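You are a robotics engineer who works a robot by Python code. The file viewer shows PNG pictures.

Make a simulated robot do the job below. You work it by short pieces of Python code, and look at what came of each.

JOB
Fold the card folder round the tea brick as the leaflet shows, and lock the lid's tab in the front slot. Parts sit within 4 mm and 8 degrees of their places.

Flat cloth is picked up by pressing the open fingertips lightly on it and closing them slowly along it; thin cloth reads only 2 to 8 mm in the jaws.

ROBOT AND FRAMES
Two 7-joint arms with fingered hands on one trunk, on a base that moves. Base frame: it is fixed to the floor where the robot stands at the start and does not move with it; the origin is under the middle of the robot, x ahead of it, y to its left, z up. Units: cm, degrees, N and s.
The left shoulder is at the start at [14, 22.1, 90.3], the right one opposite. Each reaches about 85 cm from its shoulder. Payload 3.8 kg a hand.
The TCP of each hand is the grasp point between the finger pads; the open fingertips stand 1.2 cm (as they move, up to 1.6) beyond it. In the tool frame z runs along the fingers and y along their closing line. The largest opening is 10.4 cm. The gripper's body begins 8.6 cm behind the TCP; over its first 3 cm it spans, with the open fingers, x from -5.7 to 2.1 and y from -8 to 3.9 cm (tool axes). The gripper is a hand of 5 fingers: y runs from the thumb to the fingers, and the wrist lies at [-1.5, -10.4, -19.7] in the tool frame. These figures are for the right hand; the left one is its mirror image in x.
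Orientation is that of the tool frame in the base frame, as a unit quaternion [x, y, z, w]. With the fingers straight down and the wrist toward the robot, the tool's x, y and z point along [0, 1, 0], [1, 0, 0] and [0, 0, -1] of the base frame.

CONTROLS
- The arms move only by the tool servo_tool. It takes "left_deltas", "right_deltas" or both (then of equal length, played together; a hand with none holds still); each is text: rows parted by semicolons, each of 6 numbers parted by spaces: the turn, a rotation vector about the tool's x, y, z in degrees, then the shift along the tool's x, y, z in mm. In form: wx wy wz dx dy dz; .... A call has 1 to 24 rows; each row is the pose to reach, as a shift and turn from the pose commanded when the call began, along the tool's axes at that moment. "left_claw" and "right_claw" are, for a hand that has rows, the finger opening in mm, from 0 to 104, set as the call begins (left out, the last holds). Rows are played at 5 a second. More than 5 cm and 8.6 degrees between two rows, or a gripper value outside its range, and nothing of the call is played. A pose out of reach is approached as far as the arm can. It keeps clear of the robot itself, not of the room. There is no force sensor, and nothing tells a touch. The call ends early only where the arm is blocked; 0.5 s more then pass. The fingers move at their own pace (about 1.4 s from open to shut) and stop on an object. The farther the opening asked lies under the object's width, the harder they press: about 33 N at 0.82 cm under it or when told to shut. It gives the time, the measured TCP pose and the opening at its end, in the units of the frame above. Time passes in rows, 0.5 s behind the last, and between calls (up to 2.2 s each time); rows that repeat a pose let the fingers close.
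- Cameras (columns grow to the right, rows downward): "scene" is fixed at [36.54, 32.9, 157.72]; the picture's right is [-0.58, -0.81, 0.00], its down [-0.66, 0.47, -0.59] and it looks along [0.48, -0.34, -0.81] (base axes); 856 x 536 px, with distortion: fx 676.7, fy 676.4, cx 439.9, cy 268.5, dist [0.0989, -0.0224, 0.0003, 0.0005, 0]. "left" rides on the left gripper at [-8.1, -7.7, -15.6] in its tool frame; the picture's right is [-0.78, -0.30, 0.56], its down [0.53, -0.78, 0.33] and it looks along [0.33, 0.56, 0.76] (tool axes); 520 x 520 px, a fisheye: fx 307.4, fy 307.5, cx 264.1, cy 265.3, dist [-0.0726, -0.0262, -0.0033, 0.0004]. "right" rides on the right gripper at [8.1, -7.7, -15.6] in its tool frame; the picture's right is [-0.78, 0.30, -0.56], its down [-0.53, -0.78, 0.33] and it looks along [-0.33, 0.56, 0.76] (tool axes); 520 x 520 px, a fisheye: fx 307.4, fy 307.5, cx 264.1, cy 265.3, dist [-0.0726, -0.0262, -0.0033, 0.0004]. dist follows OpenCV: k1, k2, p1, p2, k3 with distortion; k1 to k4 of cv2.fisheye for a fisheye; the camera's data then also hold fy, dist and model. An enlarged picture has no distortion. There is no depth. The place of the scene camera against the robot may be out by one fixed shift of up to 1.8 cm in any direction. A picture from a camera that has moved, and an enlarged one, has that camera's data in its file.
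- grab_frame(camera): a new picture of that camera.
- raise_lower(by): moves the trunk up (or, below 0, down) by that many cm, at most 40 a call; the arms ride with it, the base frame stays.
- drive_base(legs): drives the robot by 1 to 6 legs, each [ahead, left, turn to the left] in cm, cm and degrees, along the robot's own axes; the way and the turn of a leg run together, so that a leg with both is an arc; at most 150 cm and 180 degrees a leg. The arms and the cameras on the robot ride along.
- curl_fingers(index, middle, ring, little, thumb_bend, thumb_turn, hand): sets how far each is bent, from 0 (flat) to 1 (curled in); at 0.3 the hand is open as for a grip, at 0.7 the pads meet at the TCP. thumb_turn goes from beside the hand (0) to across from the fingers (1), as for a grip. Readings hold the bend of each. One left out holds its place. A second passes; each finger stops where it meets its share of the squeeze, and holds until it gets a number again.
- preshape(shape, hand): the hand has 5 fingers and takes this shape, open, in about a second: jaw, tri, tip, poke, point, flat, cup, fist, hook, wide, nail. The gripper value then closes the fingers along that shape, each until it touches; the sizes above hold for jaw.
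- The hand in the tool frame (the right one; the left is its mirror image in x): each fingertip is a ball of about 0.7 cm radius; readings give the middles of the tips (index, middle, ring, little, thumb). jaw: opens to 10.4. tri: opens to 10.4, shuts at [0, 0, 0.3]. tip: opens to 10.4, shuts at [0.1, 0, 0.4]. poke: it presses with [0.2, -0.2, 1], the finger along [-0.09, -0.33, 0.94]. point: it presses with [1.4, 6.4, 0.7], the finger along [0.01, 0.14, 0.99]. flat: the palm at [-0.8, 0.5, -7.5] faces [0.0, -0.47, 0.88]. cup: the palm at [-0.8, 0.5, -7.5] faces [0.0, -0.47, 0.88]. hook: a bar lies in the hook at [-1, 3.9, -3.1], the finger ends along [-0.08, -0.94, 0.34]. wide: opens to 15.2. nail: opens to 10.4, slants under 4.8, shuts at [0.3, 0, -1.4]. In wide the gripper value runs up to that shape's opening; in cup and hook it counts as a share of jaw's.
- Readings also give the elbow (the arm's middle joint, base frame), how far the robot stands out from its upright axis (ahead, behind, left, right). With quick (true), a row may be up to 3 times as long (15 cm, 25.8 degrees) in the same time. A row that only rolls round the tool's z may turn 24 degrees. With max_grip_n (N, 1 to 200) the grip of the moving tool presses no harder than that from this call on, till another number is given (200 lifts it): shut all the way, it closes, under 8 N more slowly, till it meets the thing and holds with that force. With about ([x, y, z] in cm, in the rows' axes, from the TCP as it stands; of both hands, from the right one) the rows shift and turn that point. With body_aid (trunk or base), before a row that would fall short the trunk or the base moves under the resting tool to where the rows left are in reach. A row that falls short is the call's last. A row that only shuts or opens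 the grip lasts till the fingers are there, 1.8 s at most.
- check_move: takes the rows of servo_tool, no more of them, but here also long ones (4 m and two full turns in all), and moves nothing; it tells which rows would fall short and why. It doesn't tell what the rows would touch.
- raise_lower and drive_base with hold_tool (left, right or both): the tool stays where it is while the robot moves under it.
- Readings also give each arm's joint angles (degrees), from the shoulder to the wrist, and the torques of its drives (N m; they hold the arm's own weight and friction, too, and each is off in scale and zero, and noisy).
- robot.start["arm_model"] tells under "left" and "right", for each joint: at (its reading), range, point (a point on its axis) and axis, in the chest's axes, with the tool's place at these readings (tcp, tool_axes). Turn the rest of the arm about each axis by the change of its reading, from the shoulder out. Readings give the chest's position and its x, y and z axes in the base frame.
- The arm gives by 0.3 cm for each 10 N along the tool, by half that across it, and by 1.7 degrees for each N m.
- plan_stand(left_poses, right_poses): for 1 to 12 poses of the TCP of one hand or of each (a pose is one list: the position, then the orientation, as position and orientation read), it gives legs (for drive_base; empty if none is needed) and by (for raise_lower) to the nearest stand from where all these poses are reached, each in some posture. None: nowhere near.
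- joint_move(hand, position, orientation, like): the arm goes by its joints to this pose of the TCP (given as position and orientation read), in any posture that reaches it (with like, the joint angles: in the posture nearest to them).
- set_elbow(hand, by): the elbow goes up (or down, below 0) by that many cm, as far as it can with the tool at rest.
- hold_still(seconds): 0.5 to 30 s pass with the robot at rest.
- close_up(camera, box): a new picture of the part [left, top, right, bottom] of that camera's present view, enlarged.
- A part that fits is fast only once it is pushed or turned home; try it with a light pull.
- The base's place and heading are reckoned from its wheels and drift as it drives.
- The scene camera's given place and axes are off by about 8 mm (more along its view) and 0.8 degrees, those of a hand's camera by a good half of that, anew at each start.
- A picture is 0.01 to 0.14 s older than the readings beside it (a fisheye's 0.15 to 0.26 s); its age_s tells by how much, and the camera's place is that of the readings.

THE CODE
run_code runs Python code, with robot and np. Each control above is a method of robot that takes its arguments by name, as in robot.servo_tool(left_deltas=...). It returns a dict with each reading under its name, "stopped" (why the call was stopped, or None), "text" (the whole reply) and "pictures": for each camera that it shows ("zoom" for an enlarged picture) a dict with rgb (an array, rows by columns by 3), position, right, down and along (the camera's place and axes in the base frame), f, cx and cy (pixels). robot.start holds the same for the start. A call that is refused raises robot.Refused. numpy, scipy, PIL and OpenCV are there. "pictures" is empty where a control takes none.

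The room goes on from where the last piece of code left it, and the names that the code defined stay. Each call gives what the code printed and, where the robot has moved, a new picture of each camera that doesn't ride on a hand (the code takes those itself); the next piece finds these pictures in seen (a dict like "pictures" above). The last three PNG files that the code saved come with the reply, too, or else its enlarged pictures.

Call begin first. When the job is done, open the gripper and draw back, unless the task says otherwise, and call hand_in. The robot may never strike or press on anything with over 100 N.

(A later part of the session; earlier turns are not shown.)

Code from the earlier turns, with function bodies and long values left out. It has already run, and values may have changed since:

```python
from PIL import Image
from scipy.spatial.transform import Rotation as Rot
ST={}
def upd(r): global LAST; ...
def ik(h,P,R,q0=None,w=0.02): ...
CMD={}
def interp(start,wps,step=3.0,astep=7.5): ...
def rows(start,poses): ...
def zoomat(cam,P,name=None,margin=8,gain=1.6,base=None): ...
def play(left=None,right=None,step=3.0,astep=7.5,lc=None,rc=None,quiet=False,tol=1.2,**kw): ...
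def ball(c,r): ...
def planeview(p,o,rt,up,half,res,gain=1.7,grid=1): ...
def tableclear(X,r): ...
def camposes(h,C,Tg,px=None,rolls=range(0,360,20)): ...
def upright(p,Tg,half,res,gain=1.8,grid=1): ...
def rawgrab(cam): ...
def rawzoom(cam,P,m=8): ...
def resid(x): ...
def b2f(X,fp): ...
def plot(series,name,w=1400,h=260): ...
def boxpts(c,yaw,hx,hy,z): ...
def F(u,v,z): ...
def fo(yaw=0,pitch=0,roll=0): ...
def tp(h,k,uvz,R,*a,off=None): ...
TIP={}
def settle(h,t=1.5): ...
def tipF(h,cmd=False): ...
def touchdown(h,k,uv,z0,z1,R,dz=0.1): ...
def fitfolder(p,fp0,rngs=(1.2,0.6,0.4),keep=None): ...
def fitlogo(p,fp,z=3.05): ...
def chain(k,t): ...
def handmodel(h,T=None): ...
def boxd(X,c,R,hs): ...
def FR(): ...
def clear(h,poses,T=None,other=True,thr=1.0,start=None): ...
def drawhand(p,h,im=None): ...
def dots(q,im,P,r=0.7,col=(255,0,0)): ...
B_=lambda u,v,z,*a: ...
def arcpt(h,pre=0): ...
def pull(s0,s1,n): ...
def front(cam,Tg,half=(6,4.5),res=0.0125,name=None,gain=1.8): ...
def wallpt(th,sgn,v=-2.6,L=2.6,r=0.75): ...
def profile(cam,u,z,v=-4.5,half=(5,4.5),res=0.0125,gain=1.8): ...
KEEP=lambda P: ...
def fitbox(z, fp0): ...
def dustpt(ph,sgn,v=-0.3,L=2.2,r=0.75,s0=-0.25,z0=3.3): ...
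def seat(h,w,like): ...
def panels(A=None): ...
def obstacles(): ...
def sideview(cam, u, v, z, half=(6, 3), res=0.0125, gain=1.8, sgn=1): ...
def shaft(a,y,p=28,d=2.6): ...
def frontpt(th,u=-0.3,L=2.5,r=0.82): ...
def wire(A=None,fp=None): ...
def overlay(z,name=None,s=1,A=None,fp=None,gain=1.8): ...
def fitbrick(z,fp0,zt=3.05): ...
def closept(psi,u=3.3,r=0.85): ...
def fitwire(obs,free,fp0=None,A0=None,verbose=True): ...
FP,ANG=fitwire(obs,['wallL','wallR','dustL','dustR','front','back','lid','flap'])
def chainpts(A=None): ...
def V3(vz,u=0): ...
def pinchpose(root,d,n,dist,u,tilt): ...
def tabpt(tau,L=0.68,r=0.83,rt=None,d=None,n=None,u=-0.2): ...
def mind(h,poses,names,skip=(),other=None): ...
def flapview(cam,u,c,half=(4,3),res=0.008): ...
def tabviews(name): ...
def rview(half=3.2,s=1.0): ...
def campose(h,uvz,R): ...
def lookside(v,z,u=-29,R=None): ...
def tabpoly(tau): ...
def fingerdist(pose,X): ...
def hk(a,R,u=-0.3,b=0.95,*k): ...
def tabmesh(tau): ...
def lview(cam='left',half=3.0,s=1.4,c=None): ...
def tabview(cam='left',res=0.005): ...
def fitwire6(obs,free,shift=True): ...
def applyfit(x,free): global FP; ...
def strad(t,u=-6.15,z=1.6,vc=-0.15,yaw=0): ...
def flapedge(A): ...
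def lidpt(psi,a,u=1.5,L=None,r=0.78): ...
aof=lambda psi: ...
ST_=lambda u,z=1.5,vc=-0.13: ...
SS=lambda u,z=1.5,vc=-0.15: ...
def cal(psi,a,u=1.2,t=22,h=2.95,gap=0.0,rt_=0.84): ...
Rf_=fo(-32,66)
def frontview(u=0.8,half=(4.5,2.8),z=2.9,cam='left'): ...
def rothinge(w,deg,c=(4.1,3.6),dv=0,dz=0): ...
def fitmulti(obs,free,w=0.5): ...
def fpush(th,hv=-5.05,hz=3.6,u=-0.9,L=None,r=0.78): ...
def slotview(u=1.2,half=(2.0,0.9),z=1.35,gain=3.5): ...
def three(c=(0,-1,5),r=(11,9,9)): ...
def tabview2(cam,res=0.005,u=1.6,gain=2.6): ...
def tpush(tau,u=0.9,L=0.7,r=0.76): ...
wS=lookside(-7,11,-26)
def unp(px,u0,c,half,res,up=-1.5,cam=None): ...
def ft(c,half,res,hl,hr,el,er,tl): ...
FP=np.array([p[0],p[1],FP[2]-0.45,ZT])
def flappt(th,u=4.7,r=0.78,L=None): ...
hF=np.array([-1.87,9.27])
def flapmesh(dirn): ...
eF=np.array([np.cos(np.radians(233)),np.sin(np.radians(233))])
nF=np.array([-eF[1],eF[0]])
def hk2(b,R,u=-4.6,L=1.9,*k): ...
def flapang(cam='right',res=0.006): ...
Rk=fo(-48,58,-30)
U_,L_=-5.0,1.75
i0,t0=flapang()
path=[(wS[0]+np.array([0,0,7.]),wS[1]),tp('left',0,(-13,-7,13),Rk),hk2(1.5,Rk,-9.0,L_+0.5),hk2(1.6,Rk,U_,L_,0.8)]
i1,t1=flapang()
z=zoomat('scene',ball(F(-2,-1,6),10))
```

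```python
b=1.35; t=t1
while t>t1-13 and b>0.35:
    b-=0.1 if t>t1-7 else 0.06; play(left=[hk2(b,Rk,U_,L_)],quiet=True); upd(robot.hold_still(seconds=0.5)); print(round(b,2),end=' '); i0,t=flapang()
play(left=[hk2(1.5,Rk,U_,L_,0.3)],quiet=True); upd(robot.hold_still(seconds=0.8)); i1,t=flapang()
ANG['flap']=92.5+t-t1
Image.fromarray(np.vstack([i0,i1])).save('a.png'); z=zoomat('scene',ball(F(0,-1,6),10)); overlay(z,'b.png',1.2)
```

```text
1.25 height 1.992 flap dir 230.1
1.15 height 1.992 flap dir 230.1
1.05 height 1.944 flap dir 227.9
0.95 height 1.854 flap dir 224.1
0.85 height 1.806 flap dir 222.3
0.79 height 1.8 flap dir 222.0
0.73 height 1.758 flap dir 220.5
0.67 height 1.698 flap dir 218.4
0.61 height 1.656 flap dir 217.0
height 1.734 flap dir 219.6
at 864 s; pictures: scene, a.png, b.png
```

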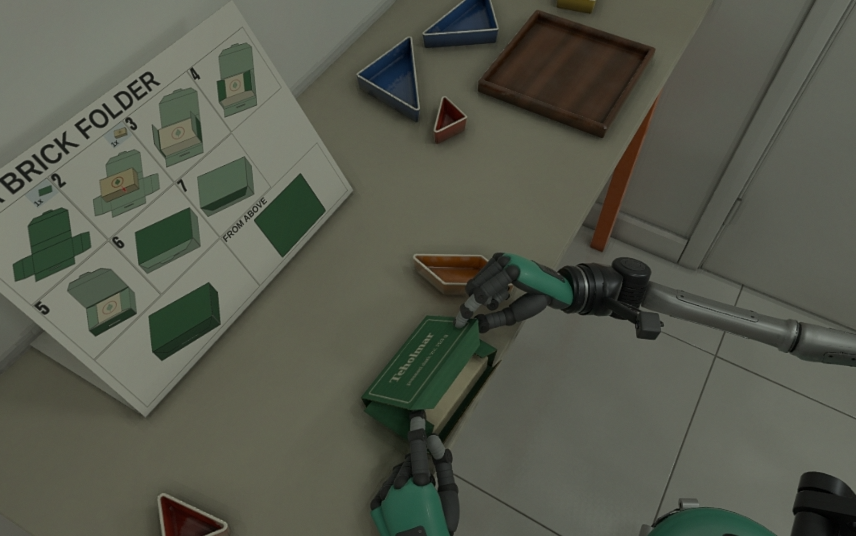

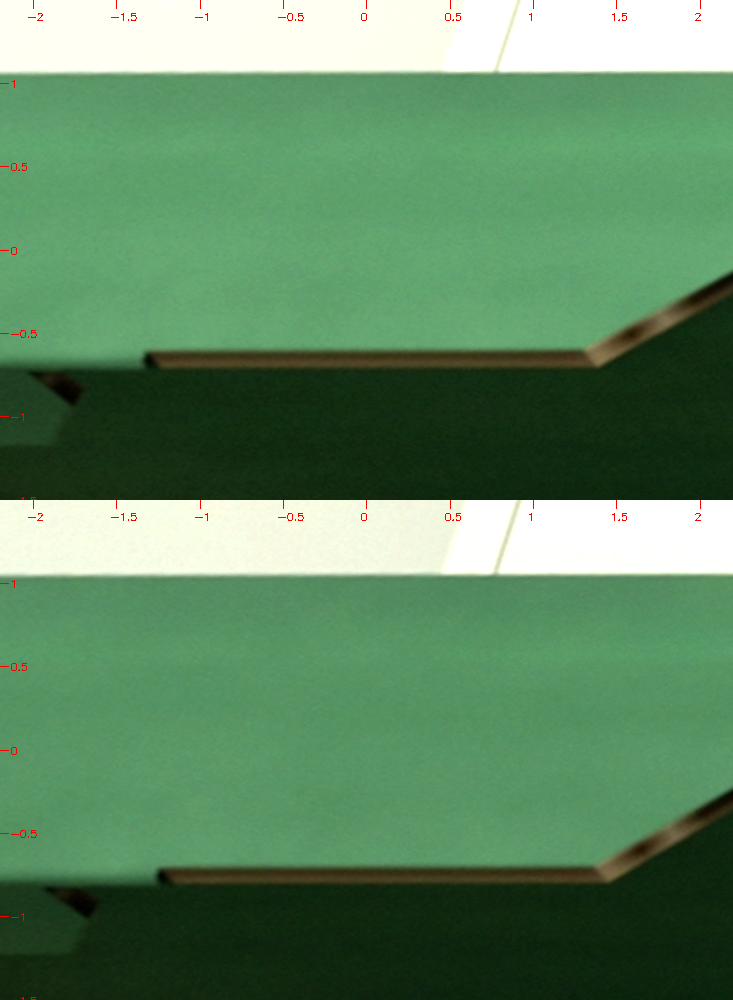

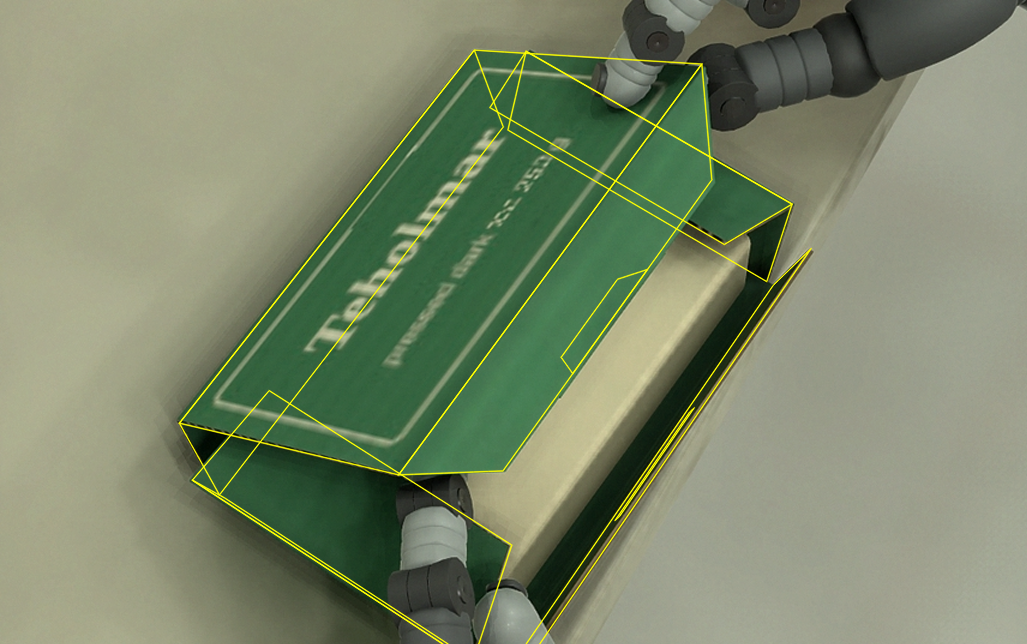

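```python
play(left=[hk2(1.7,Rk,-6.5,L_+0.3,0.8),hk2(1.6,Rk,-9.5,L_+0.6),tp('left',0,(-13,-9,10),fo(-40,60))])
play(right=[CMD['right']],rc=32); settle('right',0.8)
P0,R0=CMD['right']; path=[(P0-R0[:,2]*3+FR()[:,0]*1.5,R0,1.0),(P0-R0[:,2]*6+FR()[:,0]*2+np.array([0,0,9.]),R0)]
clear('right',path,thr=1.0); play(right=path); play(right=[CMD['right']],rc=66); settle('right',1.0)
UC=-5.0
wA=cal(155,74,u=UC,gap=0.25,h=3.1); LA=cal.L; RA=wA[1]; RB=Rot.from_rotvec(FR()[:,0]*np.radians(10)).as_matrix()@RA; print(LA,cal.pit,ik('right',*wA,[68,3,-41,51,44,-79,37]))
hi=tp('right',4,(0,-1,17),RB); clear('right',[hi],thr=2); seq=interp(CMD['right'],[hi,tp('right',4,lidpt(135,74,UC,L=LA,r=0.84),RB),wA],6,15); print(robot.check_move(right_deltas=rows(CMD['right'],seq))['text'])
A0=dict(ANG)
for psi,a,fw in((157,74,74),(160,94,94),(170,94,94),(180,93,92)):
    w=cal(psi,a,UC,h=2.9); ANG.update(back=a,lid=psi-a,front=fw); wl=tp('left',0,frontpt(fw,-6.15,1.6),Rf_)
    clear('right',[w],start=w,other=wl,thr=0.9)
ANG.update(A0)
zs=zoomat('scene',ball(F(0,-1,5),11)); overlay(zs,'a.png',1.4)
```

```text
left T [56.81 -0.96 82.45] err [ 0.13 -0.16 -0.03] rot [ 0.47 -0.07 -0.  ] open 9.57 q [  -7.   26.    2.   99.  132.  -44. -106.]
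right T [ 65.16 -23.64  85.91] err [ 0.05 -0.01 -0.07] rot [ 0.2  -0.14  0.39] open 3.4 q [ 12.   6.  -9.  85. 124. -36. -83.]
right [ 0.14  2.28  0.39 -0.76 -0.34 -4.63 -2.55 -0.65 -5.48 -3.57 -0.74 -6.21 -0.03 -2.41  0.35]
right clearance {}
right T [ 62.02 -30.58  96.89] err [-0.04 -0.04  0.08] rot [0.03 0.14 0.27] open 3.4 q [  8.  27.  -8. 109. 123. -25. -59.]
right T [ 62.04 -30.55  96.84] err [-0.02 -0.01  0.03] rot [ 0.1  -0.01  0.16] open 6.4 q [  8.  26.  -8. 109. 123. -25. -60.]
right [ 0.11  3.95  0.39 -0.76 -0.34 -4.63 -2.55 -0.65 -5.48 -3.57 -0.74 -6.21  0.04 -4.01  0.35]
6.820903995132188 -32.92004165064153 (array([ 72.81,  -8.43, -40.6 ,  32.14,  44.5 , -77.49,  43.52]), np.float64(0.0011485809713727903))
right clearance {}
every row is in reach
right fingertips at the last pose, as now bent (base frame): [[71.6, 17.8, 80.7], [71.3, 14.7, 86.8], [71.7, 12.9, 87.0], [72.2, 11.7, 87.3], [65.3, 15.3, 85.1]]
right clearance {('back', 'i3'): 0.26, ('back', 'i3T'): 0.01, ('lid', 'i3'): 0.37, ('lid', 'i3T'): 0.25, ('lid', 't3'): 0.47, ('lid', 't3T'): -0.02}
right clearance {('brick', 'i3'): 0.56, ('brick', 'i3T'): 0.21, ('dustL', 'i3'): 0.88, ('dustL', 'i3T'): 0.81, ('back', 'i3'): 0.35, ('back', 'i3T'): 0.01, ('lid', 'i3'): 0.47, ('lid', 'i3T'): 0.28, ('lid', 't3'): 0.46, ('lid', 't3T'): -0.02}
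right clearance {('brick', 'i3'): 0.52, ('brick', 'i3T'): 0.2, ('dustL', 'i3'): 0.82, ('dustL', 'i3T'): 0.81, ('dustL', 't3'): 0.82, ('dustL', 't3T'): 0.3, ('back', 'i3'): 0.3, ('back', 'i3T'): 0.01, ('lid', 'i3'): 0.42, ('lid', 'i3T'): 0.26, ('lid', 't3'): 0.47, ('lid', 't3T'): -0.02}
right clearance {('brick', 'i3'): 0.52, ('brick', 'i3T'): 0.25, ('brick', 't3T'): 0.63, ('dustL', 'i3'): 0.8, ('dustL', 'i3T'): 0.84, ('dustL', 't2'): 0.82, ('dustL', 't3'): -0.39, ('dustL', 't3T'): -0.79, ('back', 'i3'): 0.24, ('back', 'i3T'): 0.01, ('lid', 'i3'): 0.34, ('lid', 'i3T'): 0.25, ('lid', 't3'): 0.47, ('lid', 't3T'): -0.02}
at 873 s; pictures: scene, a.png
```

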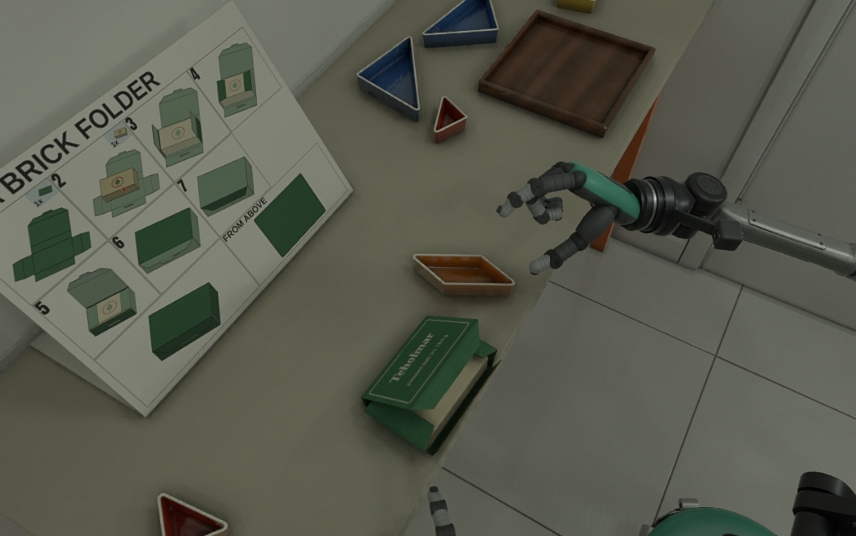

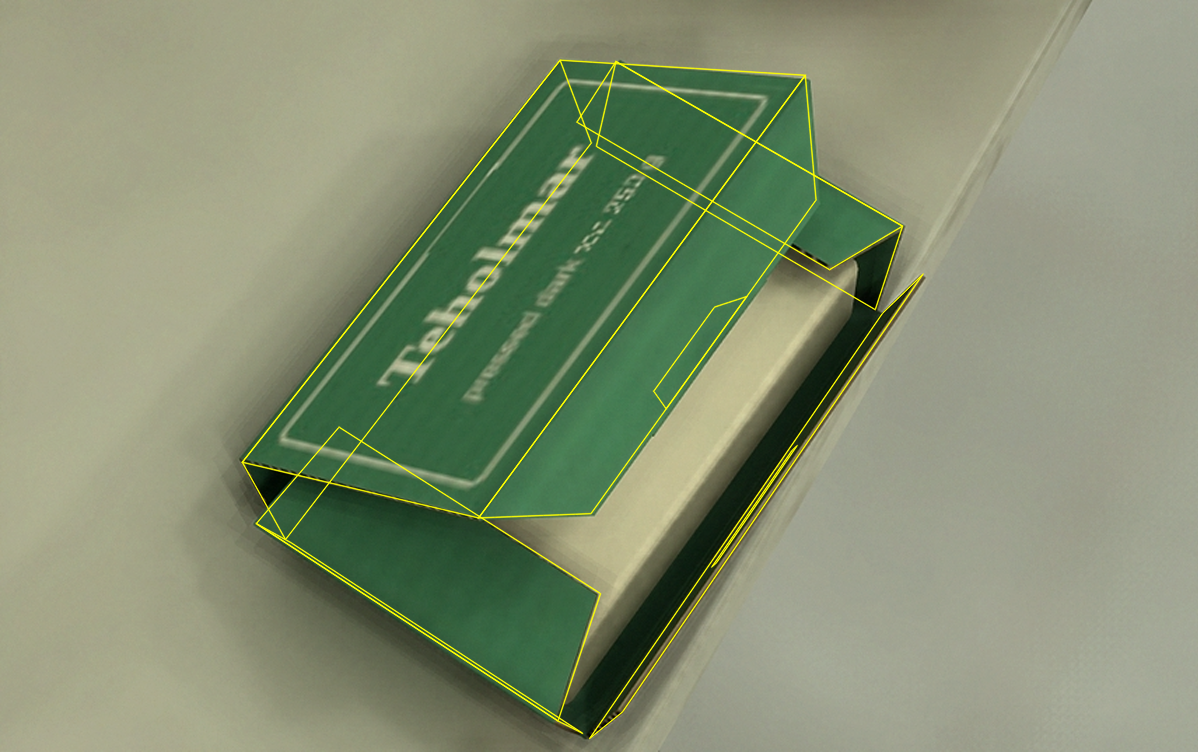

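```python
play(right=[hi]); settle('right',0.5)
wA=cal(155,74,u=UC,gap=0.25,h=3.1); LA=cal.L; RA=wA[1]; RB=Rot.from_rotvec(FR()[:,0]*np.radians(10)).as_matrix()@RA
path=[tp('right',4,lidpt(130,74,UC,L=LA,r=0.84),RB),tp('right',4,lidpt(138,74,UC,L=LA,r=0.84),RB,0.5)]; clear('right',path); play(right=path)
path=[tp('right',4,lidpt(138+17*s,74,UC,L=LA,r=0.84),Rot.from_rotvec(FR()[:,0]*np.radians(10*(1-s))).as_matrix()@RA) for s in np.linspace(0.1,1,10)]
play(right=path); settle('right',0.6); print(tipF('right')[[0,4]])
ANG.update(back=74,lid=82.5); Rf_=fo(-32,66); UL=-6.05
path=[tp('left',0,(-9,-10,5),Rf_),tp('left',0,(UL-0.8,-8,2.0),Rf_,1.5),tp('left',0,frontpt(64,UL,1.8),Rf_,0.7)]; clear('left',path,thr=1.0); play(left=path); settle('left',0.6)
zs=zoomat('scene',ball(F(-1,0,4),11)); overlay(zs,'a.png',1.4)
zl=zoomat('left',ball(F(0,-4,3.5),8.5)); overlay(zl,'b.png',2)
```

```text
right T [ 68.94 -17.95  93.72] err [0.1  0.06 0.08] rot [0.08 0.22 0.02] open 6.42 q [ 68.   6. -38.  68.  43. -91.  52.]
right [ 0.11  3.95  0.39 -0.76 -0.34 -4.63 -2.55 -0.65 -5.48 -3.57 -0.74 -6.21  0.04 -4.01  0.35]
right clearance {('lid', 't3T'): 0.28, ('lid', 't3'): 0.63}
right T [ 70.97 -13.18  85.37] err [-0.05 -0.02  0.06] rot [ 0.17 -0.16  0.09] open 6.42 q [ 71.  -0. -51.  48.  48. -73.  51.]
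right T [ 69.38 -13.1   83.13] err [-0.05 -0.06  0.01] rot [0.03 0.03 0.28] open 6.42 q [ 77.  -5. -60.  32.  64. -73.  47.]
right [ 0.11  3.95  0.39 -0.76 -0.34 -4.63 -2.55 -0.65 -5.48 -3.57 -0.74 -6.21  0.04 -4.01  0.35]
[[-5.01  6.17  2.81]
 [-4.91 -0.53  7.12]]
left clearance {('front', 'i3T'): 0.47, ('table', 'i3T'): 0.8, ('front', 'i3'): 0.69}
left T [59.12 -8.48 73.55] err [ 0.16  0.   -0.03] rot [-0.03 -0.22  0.21] open 9.57 q [   0.    5.    0.   78.  135.  -49. -132.]
left [-1.47  6.21 -0.05  0.87 -0.68 -5.78  2.6  -0.88 -6.31  3.73 -0.95 -6.81 -1.75  3.1  -2.74]
at 885 s; pictures: scene, a.png, b.png
```

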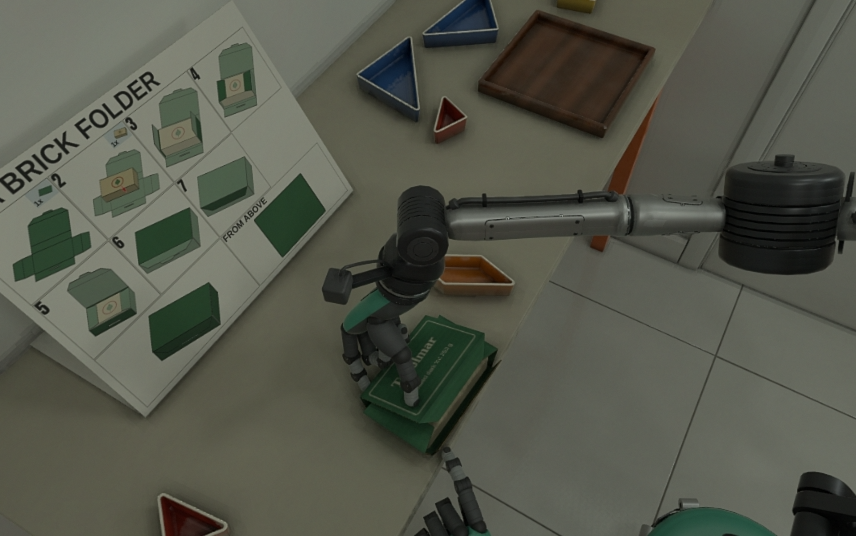

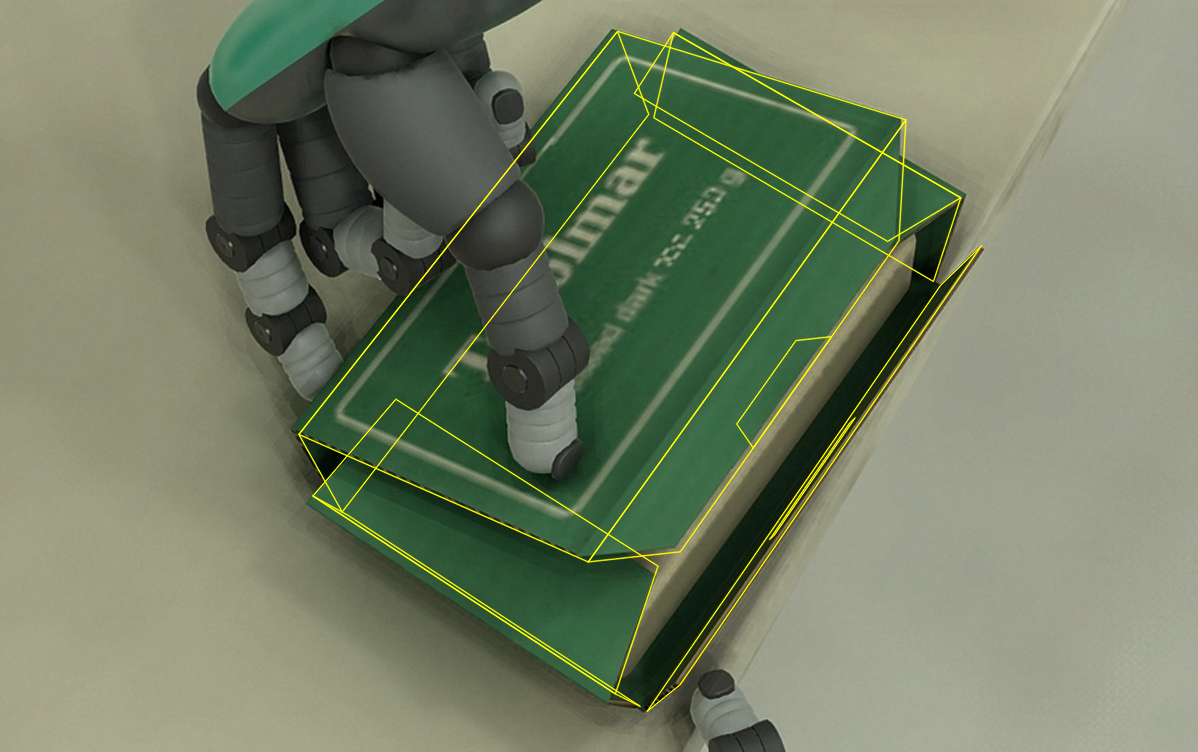

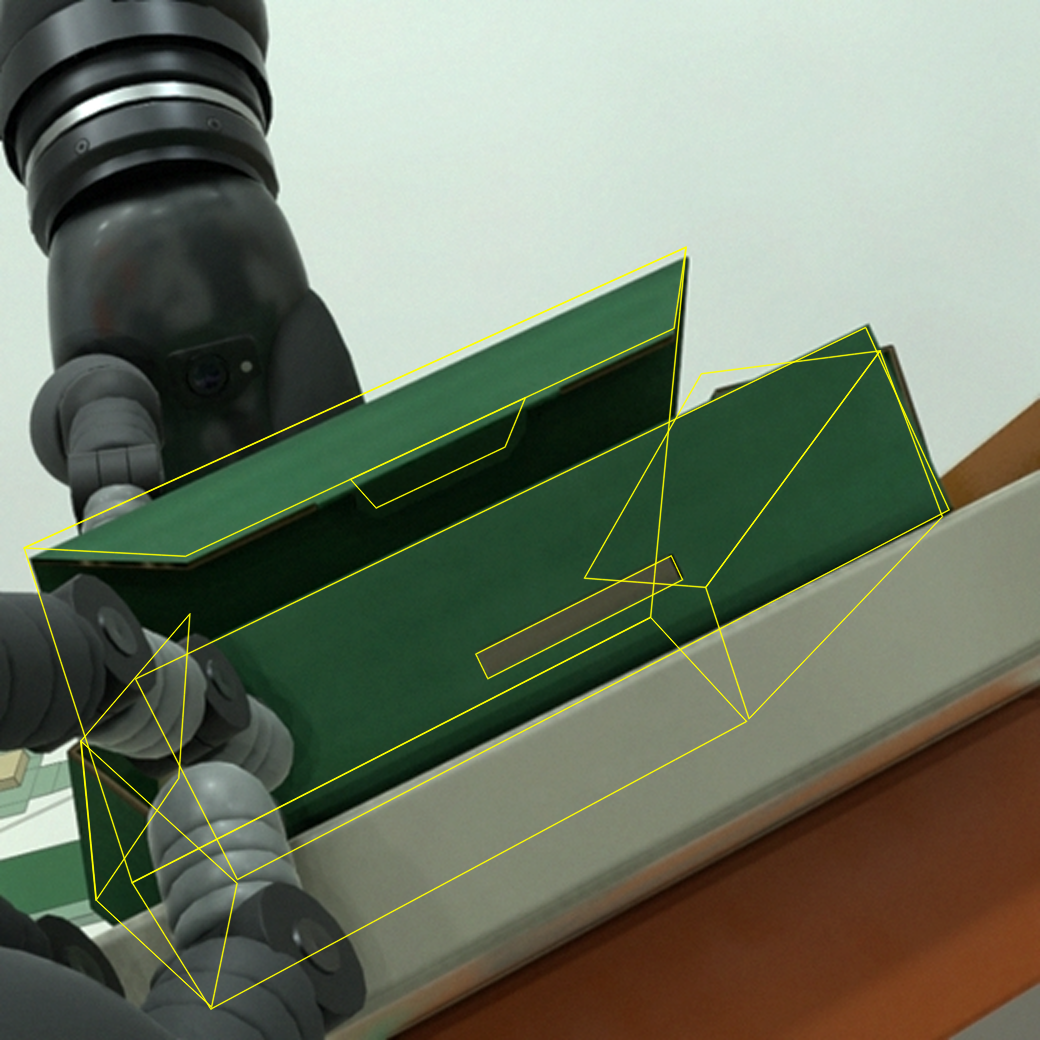

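```python
UL=-6.1
play(left=[tp('left',0,frontpt(71,UL,1.8),Rf_,0.3)],right=[cal(155.5,72.5,UC,h=3.05,gap=0.05)+(0.3,)],quiet=True)
S=np.linspace(0,1,12)[1:]
play(left=[tp('left',0,frontpt(71+24*s,UL,1.8-0.1*s),Rf_) for s in S],right=[cal(155.5+3.5*s,72.5+22*s,UC,h=3.05-0.2*s) for s in S]); upd(robot.hold_still(seconds=0.8))
print(ST['right_opening'],ST['right_fingertips'][0],ST['right_fingertips'][4],tipF('left')[0])
zs,zl,zr=three((-0.5,-2,4),(11,8.5,9.5))
```

```text
left T [59.73 -8.53 73.98] err [-0.21 -0.01 -0.14] rot [ 0.05 -0.42 -0.05] open 9.57 q [   1.    5.    0.   78.  134.  -49. -131.]
right T [ 68.17 -13.05  83.  ] err [ 0.19 -0.11 -0.11] rot [ 0.05 -0.19 -0.19] open 4.73 q [ 76.   5. -69.  50.  66. -70.  57.]
4.77 [0.01, 3.44, 0.36] [-0.06, -2.77, 0.24] [-6.04 -5.65  1.76]
at 889 s; pictures: scene, a.png, b.png, c.png
```

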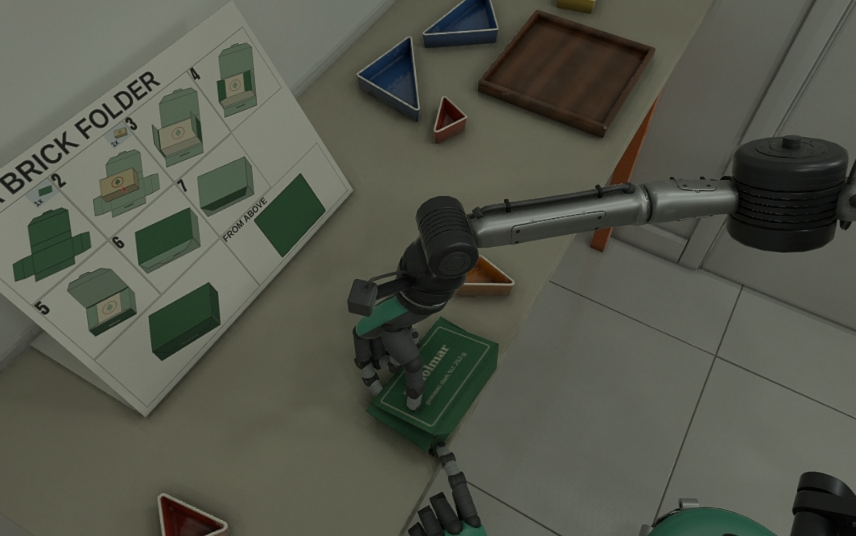

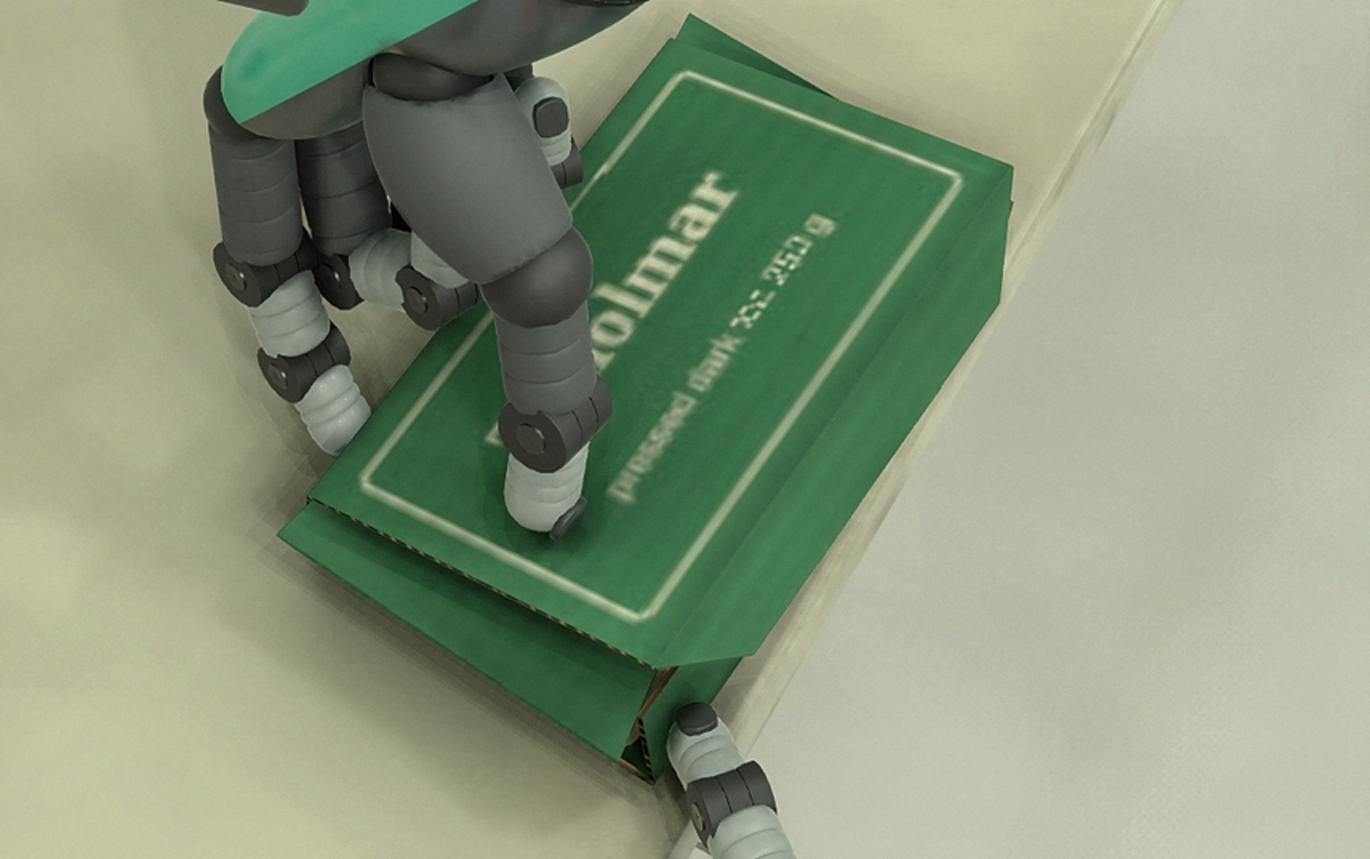

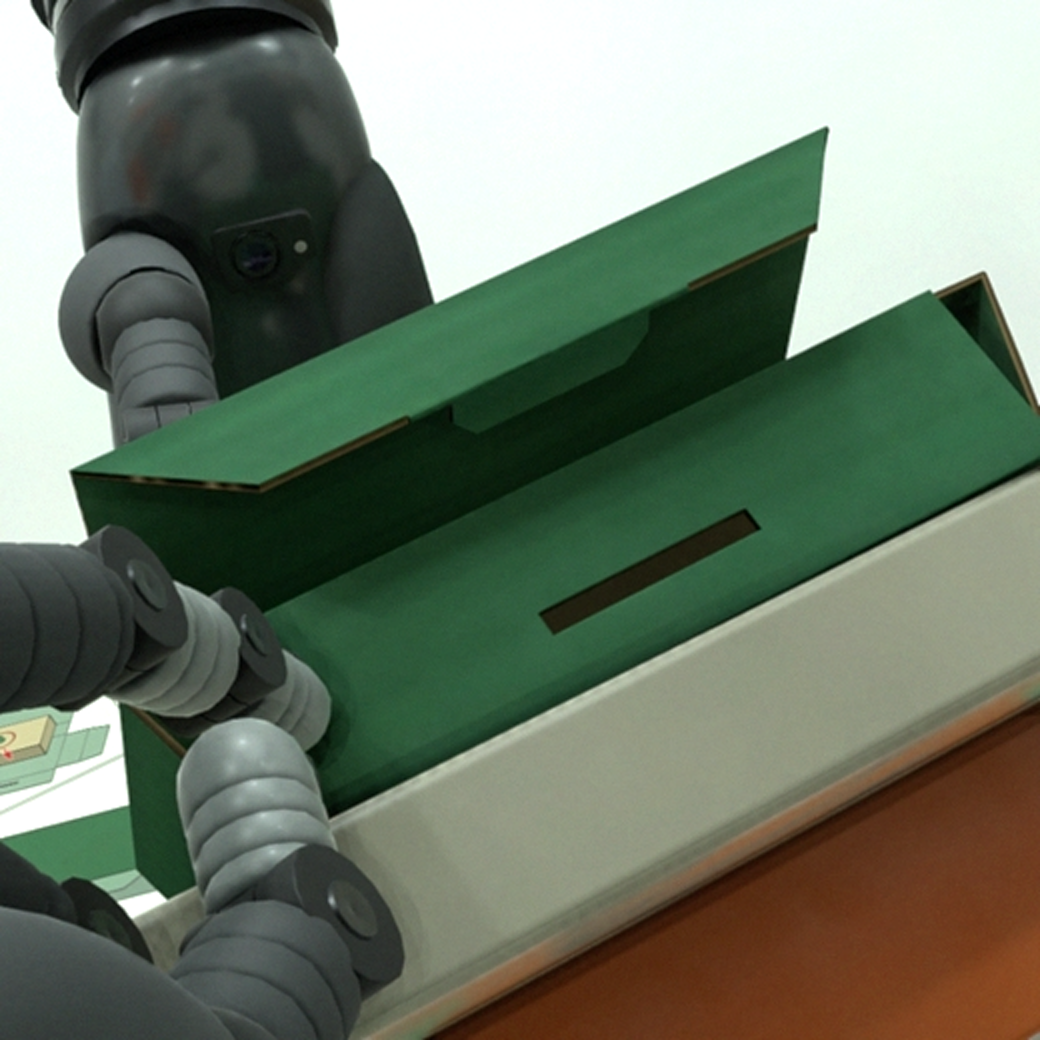

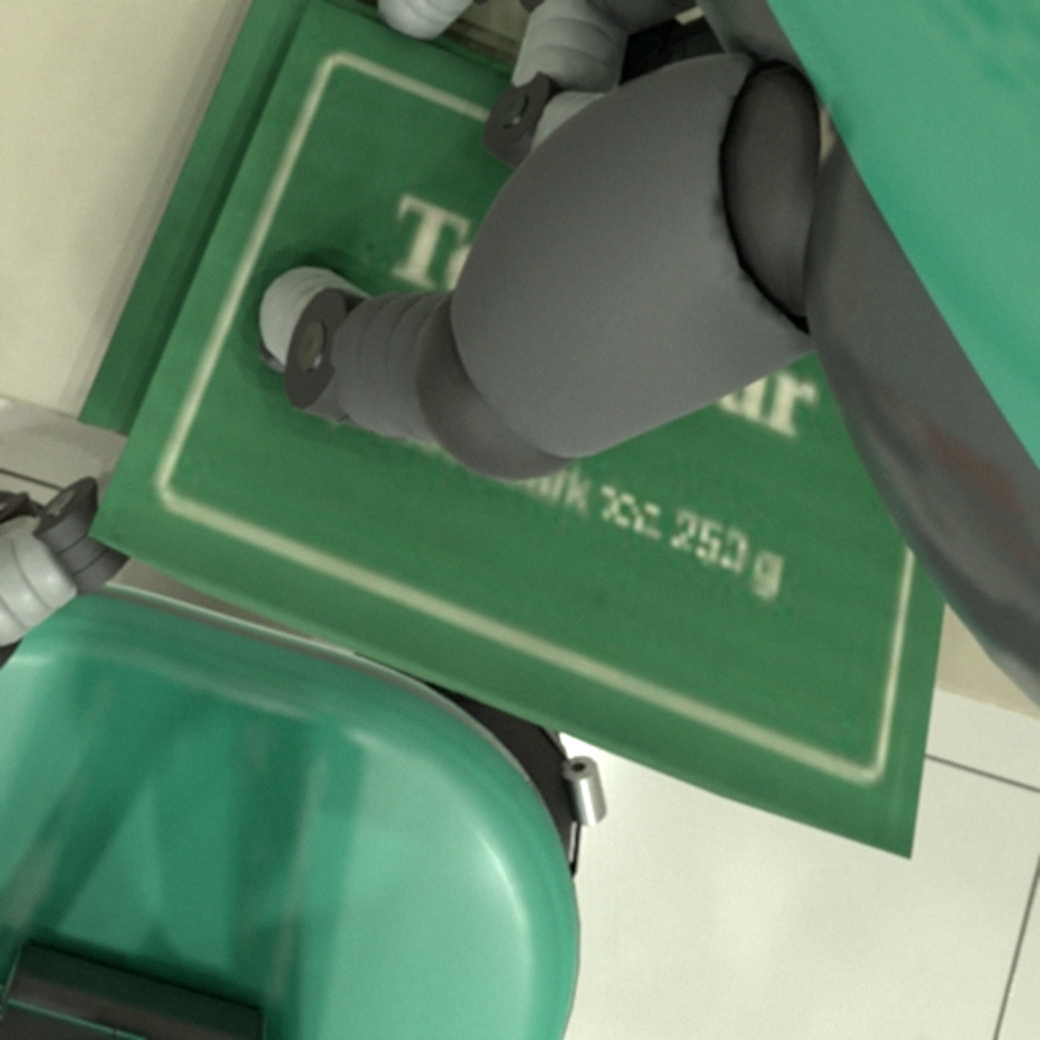

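```python
Ls=[(('lid',0),(308,496)),(('lid',1),(658,669)),(('lid',2),(1013,166)),(('lid',3),(671,39)),(('flap',1),(751,656)),(('flap',2),(1000,302)),(('wL',2),(277,535)),(('wL',1),(619,759)),(('wR',2),(689,14)),(('front',1),(640,718)),(('front',0),(652,782))]
Ll=[(('lid',1),(72,471)),(('lid',2),(827,128)),(('flap',1),(260,489)),(('flap',2),(815,229)),(('front',2),(931,291)),(('wR',1),(984,273)),(('slot',0),(554,635)),(('slot',1),(539,614)),(('slot',2),(747,509)),(('slot',3),(762,528)),(('tab',1),(476,432)),(('tab',2),(626,364))]
Lr=[(('wL',1),(78,420)),(('lid',1),(91,537)),(('lid',2),(910,857))]
fp,A=fitmulti([(zs,1.6,Ls),(zl,2,Ll),(zr,2,Lr)],['wallL','wallR','front','back','lid','flap','tab'])
def tabtip(A):
    C=chainpts(A); return C['tab'][0]+0.8*C['tab'][1]
for ps in(0,3,6,9,12,15,18): print(round(A['back']+A['lid']+ps,1),tabtip(dict(A,lid=A['lid']+ps)).round(2),end=' | ')
print('wall top outer',-4.73-3.3*np.cos(np.radians(A['front']))-0.075)
```

```text
dF [ 0.06 -0.12] dyaw -0.4 {'wallL': 72.9, 'wallR': 73.2, 'front': 95.3, 'back': 95.5, 'lid': 66.3, 'flap': 81.2, 'tab': 94.4} cams [ 0.08  0.01  0.04 -0.1  -0.07 -0.08  0.02  0.07 -0.11] res [0.03 0.06 0.01 0.05 0.02 0.05 0.01 0.04 0.03 0.02 0.04 0.03 0.04 0.02 0.08 0.03 0.01 0.04 0.02 0.02 0.04 0.03 0.03 0.04 0.04 0.03]
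161.7 [-5.04  4.26] | 164.7 [-5.07  3.78] | 167.7 [-5.06  3.31] | 170.7 [-5.03  2.83] | 173.7 [-4.98  2.36] | 176.7 [-4.9   1.89] | 179.7 [-4.8   1.42] | wall top outer -4.500838127988821
at 889 s; pictures: none, as the robot has not moved
```

```python
FP=fp.copy(); ANG.update(A); TIP['right']=np.array(ST['right_fingertips']); print(tipF('right')[[0,4]],tipF('left')[0],tipF('left',True)[0])
w0=CMD['right']; l0=CMD['left']; S=np.linspace(0,1,15)[1:]
play(left=[(l0[0]+FR()@np.array([-0.08*s,0,-0.2*s]),l0[1]) for s in S],right=[rothinge(w0,13*s,c=(4.03,3.62),dv=0.05*s) for s in S]); upd(robot.hold_still(seconds=0.8))
print(ST['right_opening'],ST['right_fingertips'][0],ST['right_fingertips'][4])
ANG['lid']+=13
zs=zoomat('scene',ball(F(-1,-1,3),10.5)); overlay(zs,'b.png',1.4); Image.fromarray(frontview(u=0,z=2.3,half=(6.5,2.5))).save('a.png')
```

```text
[[-4.94  4.75  3.17]
 [-4.82 -0.66  6.22]] [-6.07 -5.57  1.76] [-6.13 -5.32  1.91]
left T [59.84 -8.61 73.86] err [-0.11 -0.16 -0.06] rot [ 0.01 -0.5  -0.06] open 0.0 q [   2.    5.    0.   77.  134.  -50. -131.]
right T [ 67.97 -12.95  82.5 ] err [ 0.23 -0.03 -0.04] rot [-0.04  0.21 -0.12] open 4.77 q [ 74.  13. -74.  68.  55. -63.  69.]
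4.77 [0.01, 3.44, 0.36] [-0.06, -2.77, 0.24]
at 893 s; pictures: scene, b.png, a.png
```

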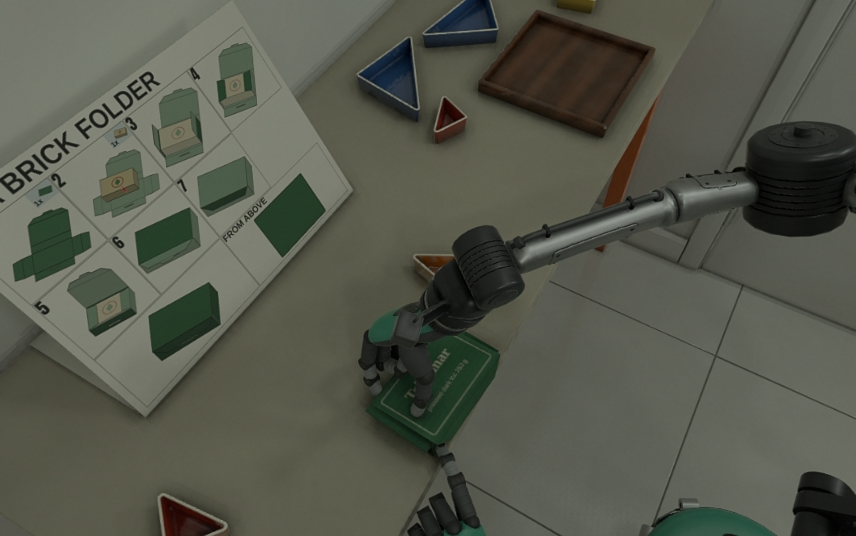

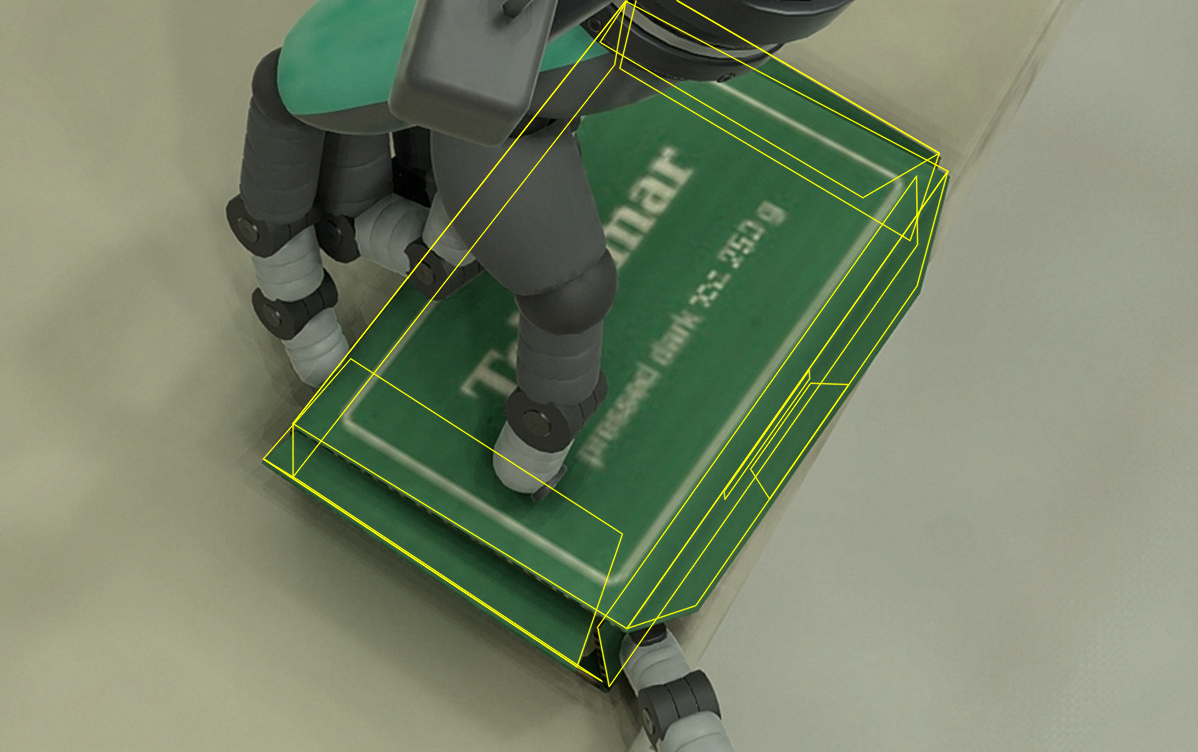

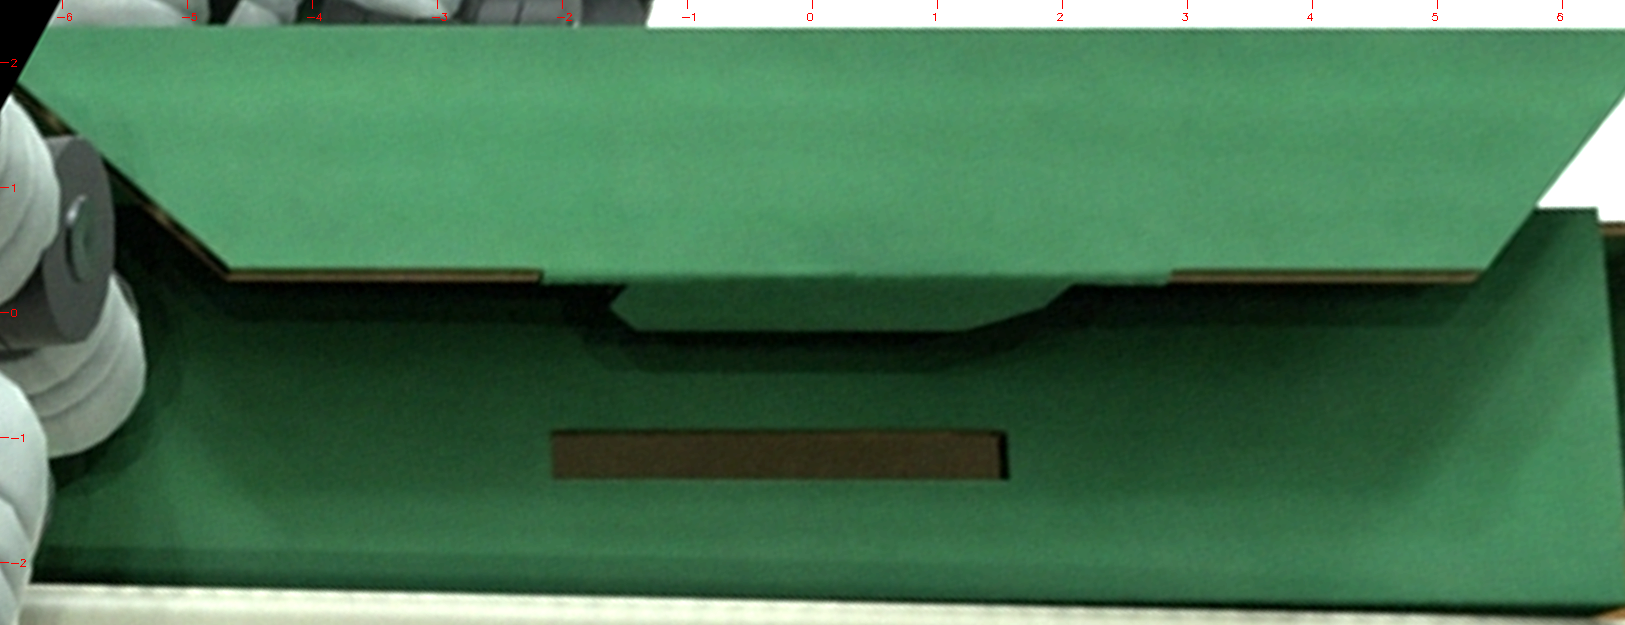

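```python
w0=CMD['right']; S=np.linspace(0,1,8)[1:]
play(right=[rothinge(w0,5.2*s,c=(4.03,3.62)) for s in S]); upd(robot.hold_still(seconds=0.8))
print(ST['right_opening'],ST['right_fingertips'][0],ST['right_fingertips'][4])
def slotview(u=0,half=(2.8,0.9),z=1.35,gain=3.2): return profile('left',u,z,v=-4.8,half=half,res=0.004,gain=gain)
ANG['lid']+=5.2
zs=zoomat('scene',ball(F(-1,-1,3),10.5)); overlay(zs,'b.png',1.4); Image.fromarray(slotview()).save('a.png')
```

```text
right T [ 67.74 -12.89  82.47] err [0.08 0.02 0.17] rot [0.06 0.2  0.02] open 4.76 q [ 72.  15. -76.  73.  48. -60.  73.]
4.76 [0.03, 3.3, 0.34] [-0.06, -2.77, 0.24]
at 895 s; pictures: scene, b.png, a.png
```

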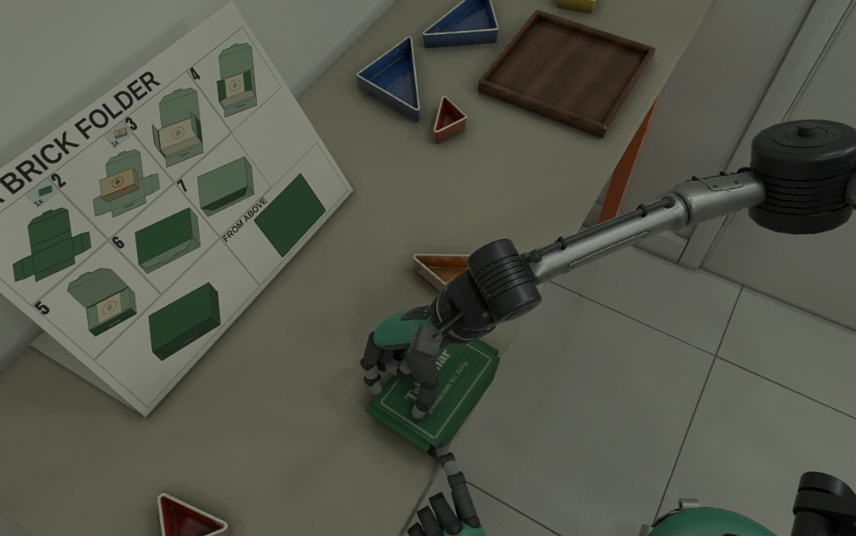

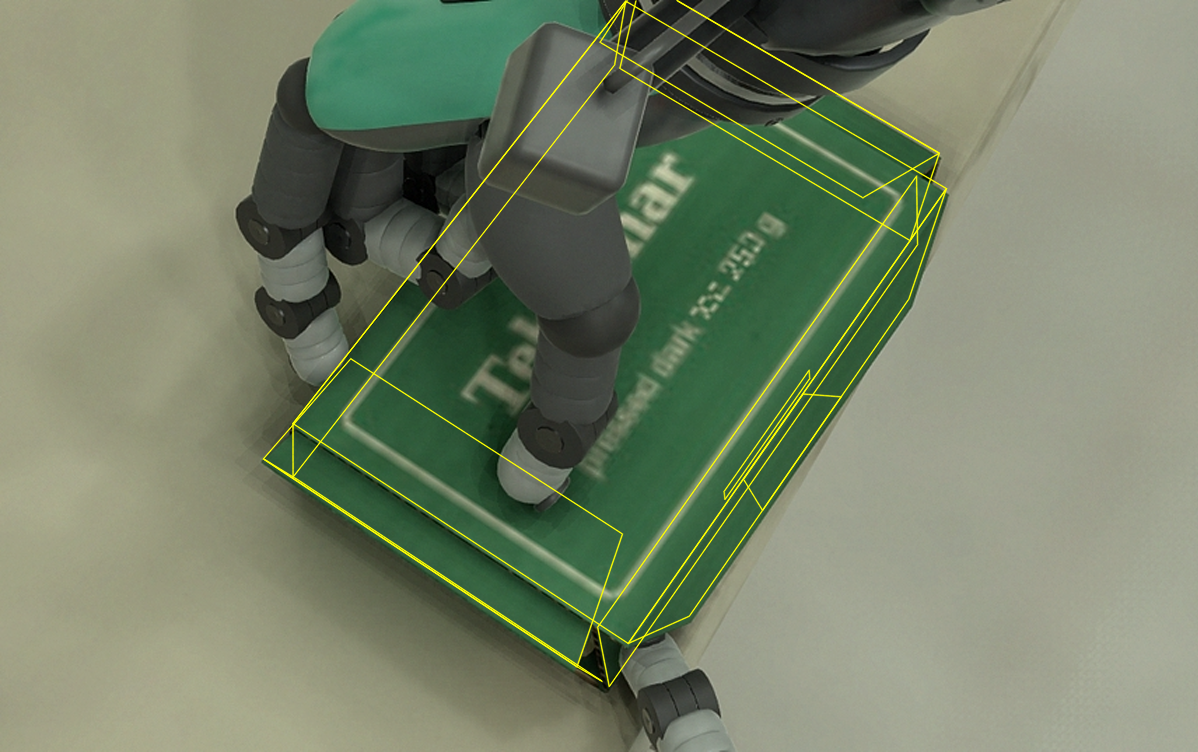

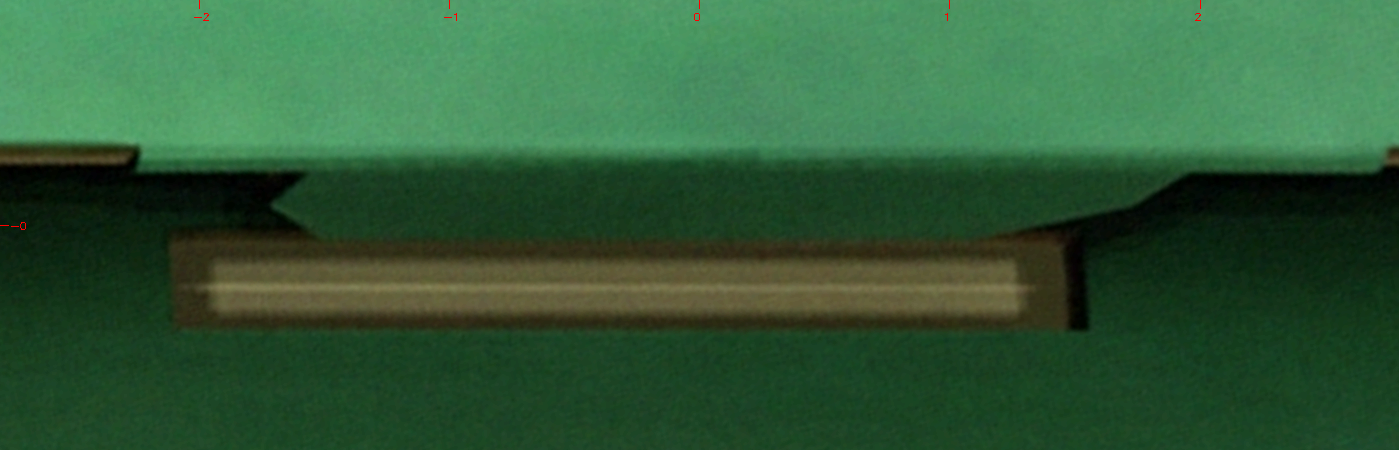

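```python
w0=CMD['right']
play(right=[rothinge(w0,1.4*s,c=(4.03,3.62)) for s in (0.33,0.66,1)]); upd(robot.hold_still(seconds=0.8)); ANG['lid']+=1.4
print(ST['right_opening'],ST['right_fingertips'][0],ST['right_fingertips'][4]); Image.fromarray(slotview()).save('a.png')
```

```text
right T [ 67.72 -12.85  82.44] err [0.08 0.06 0.2 ] rot [-0.06  0.15 -0.19] open 4.75 q [ 72.  15. -76.  74.  46. -60.  75.]
4.78 [0.03, 3.3, 0.34] [-0.06, -2.77, 0.24]
at 897 s; pictures: scene, a.png
```

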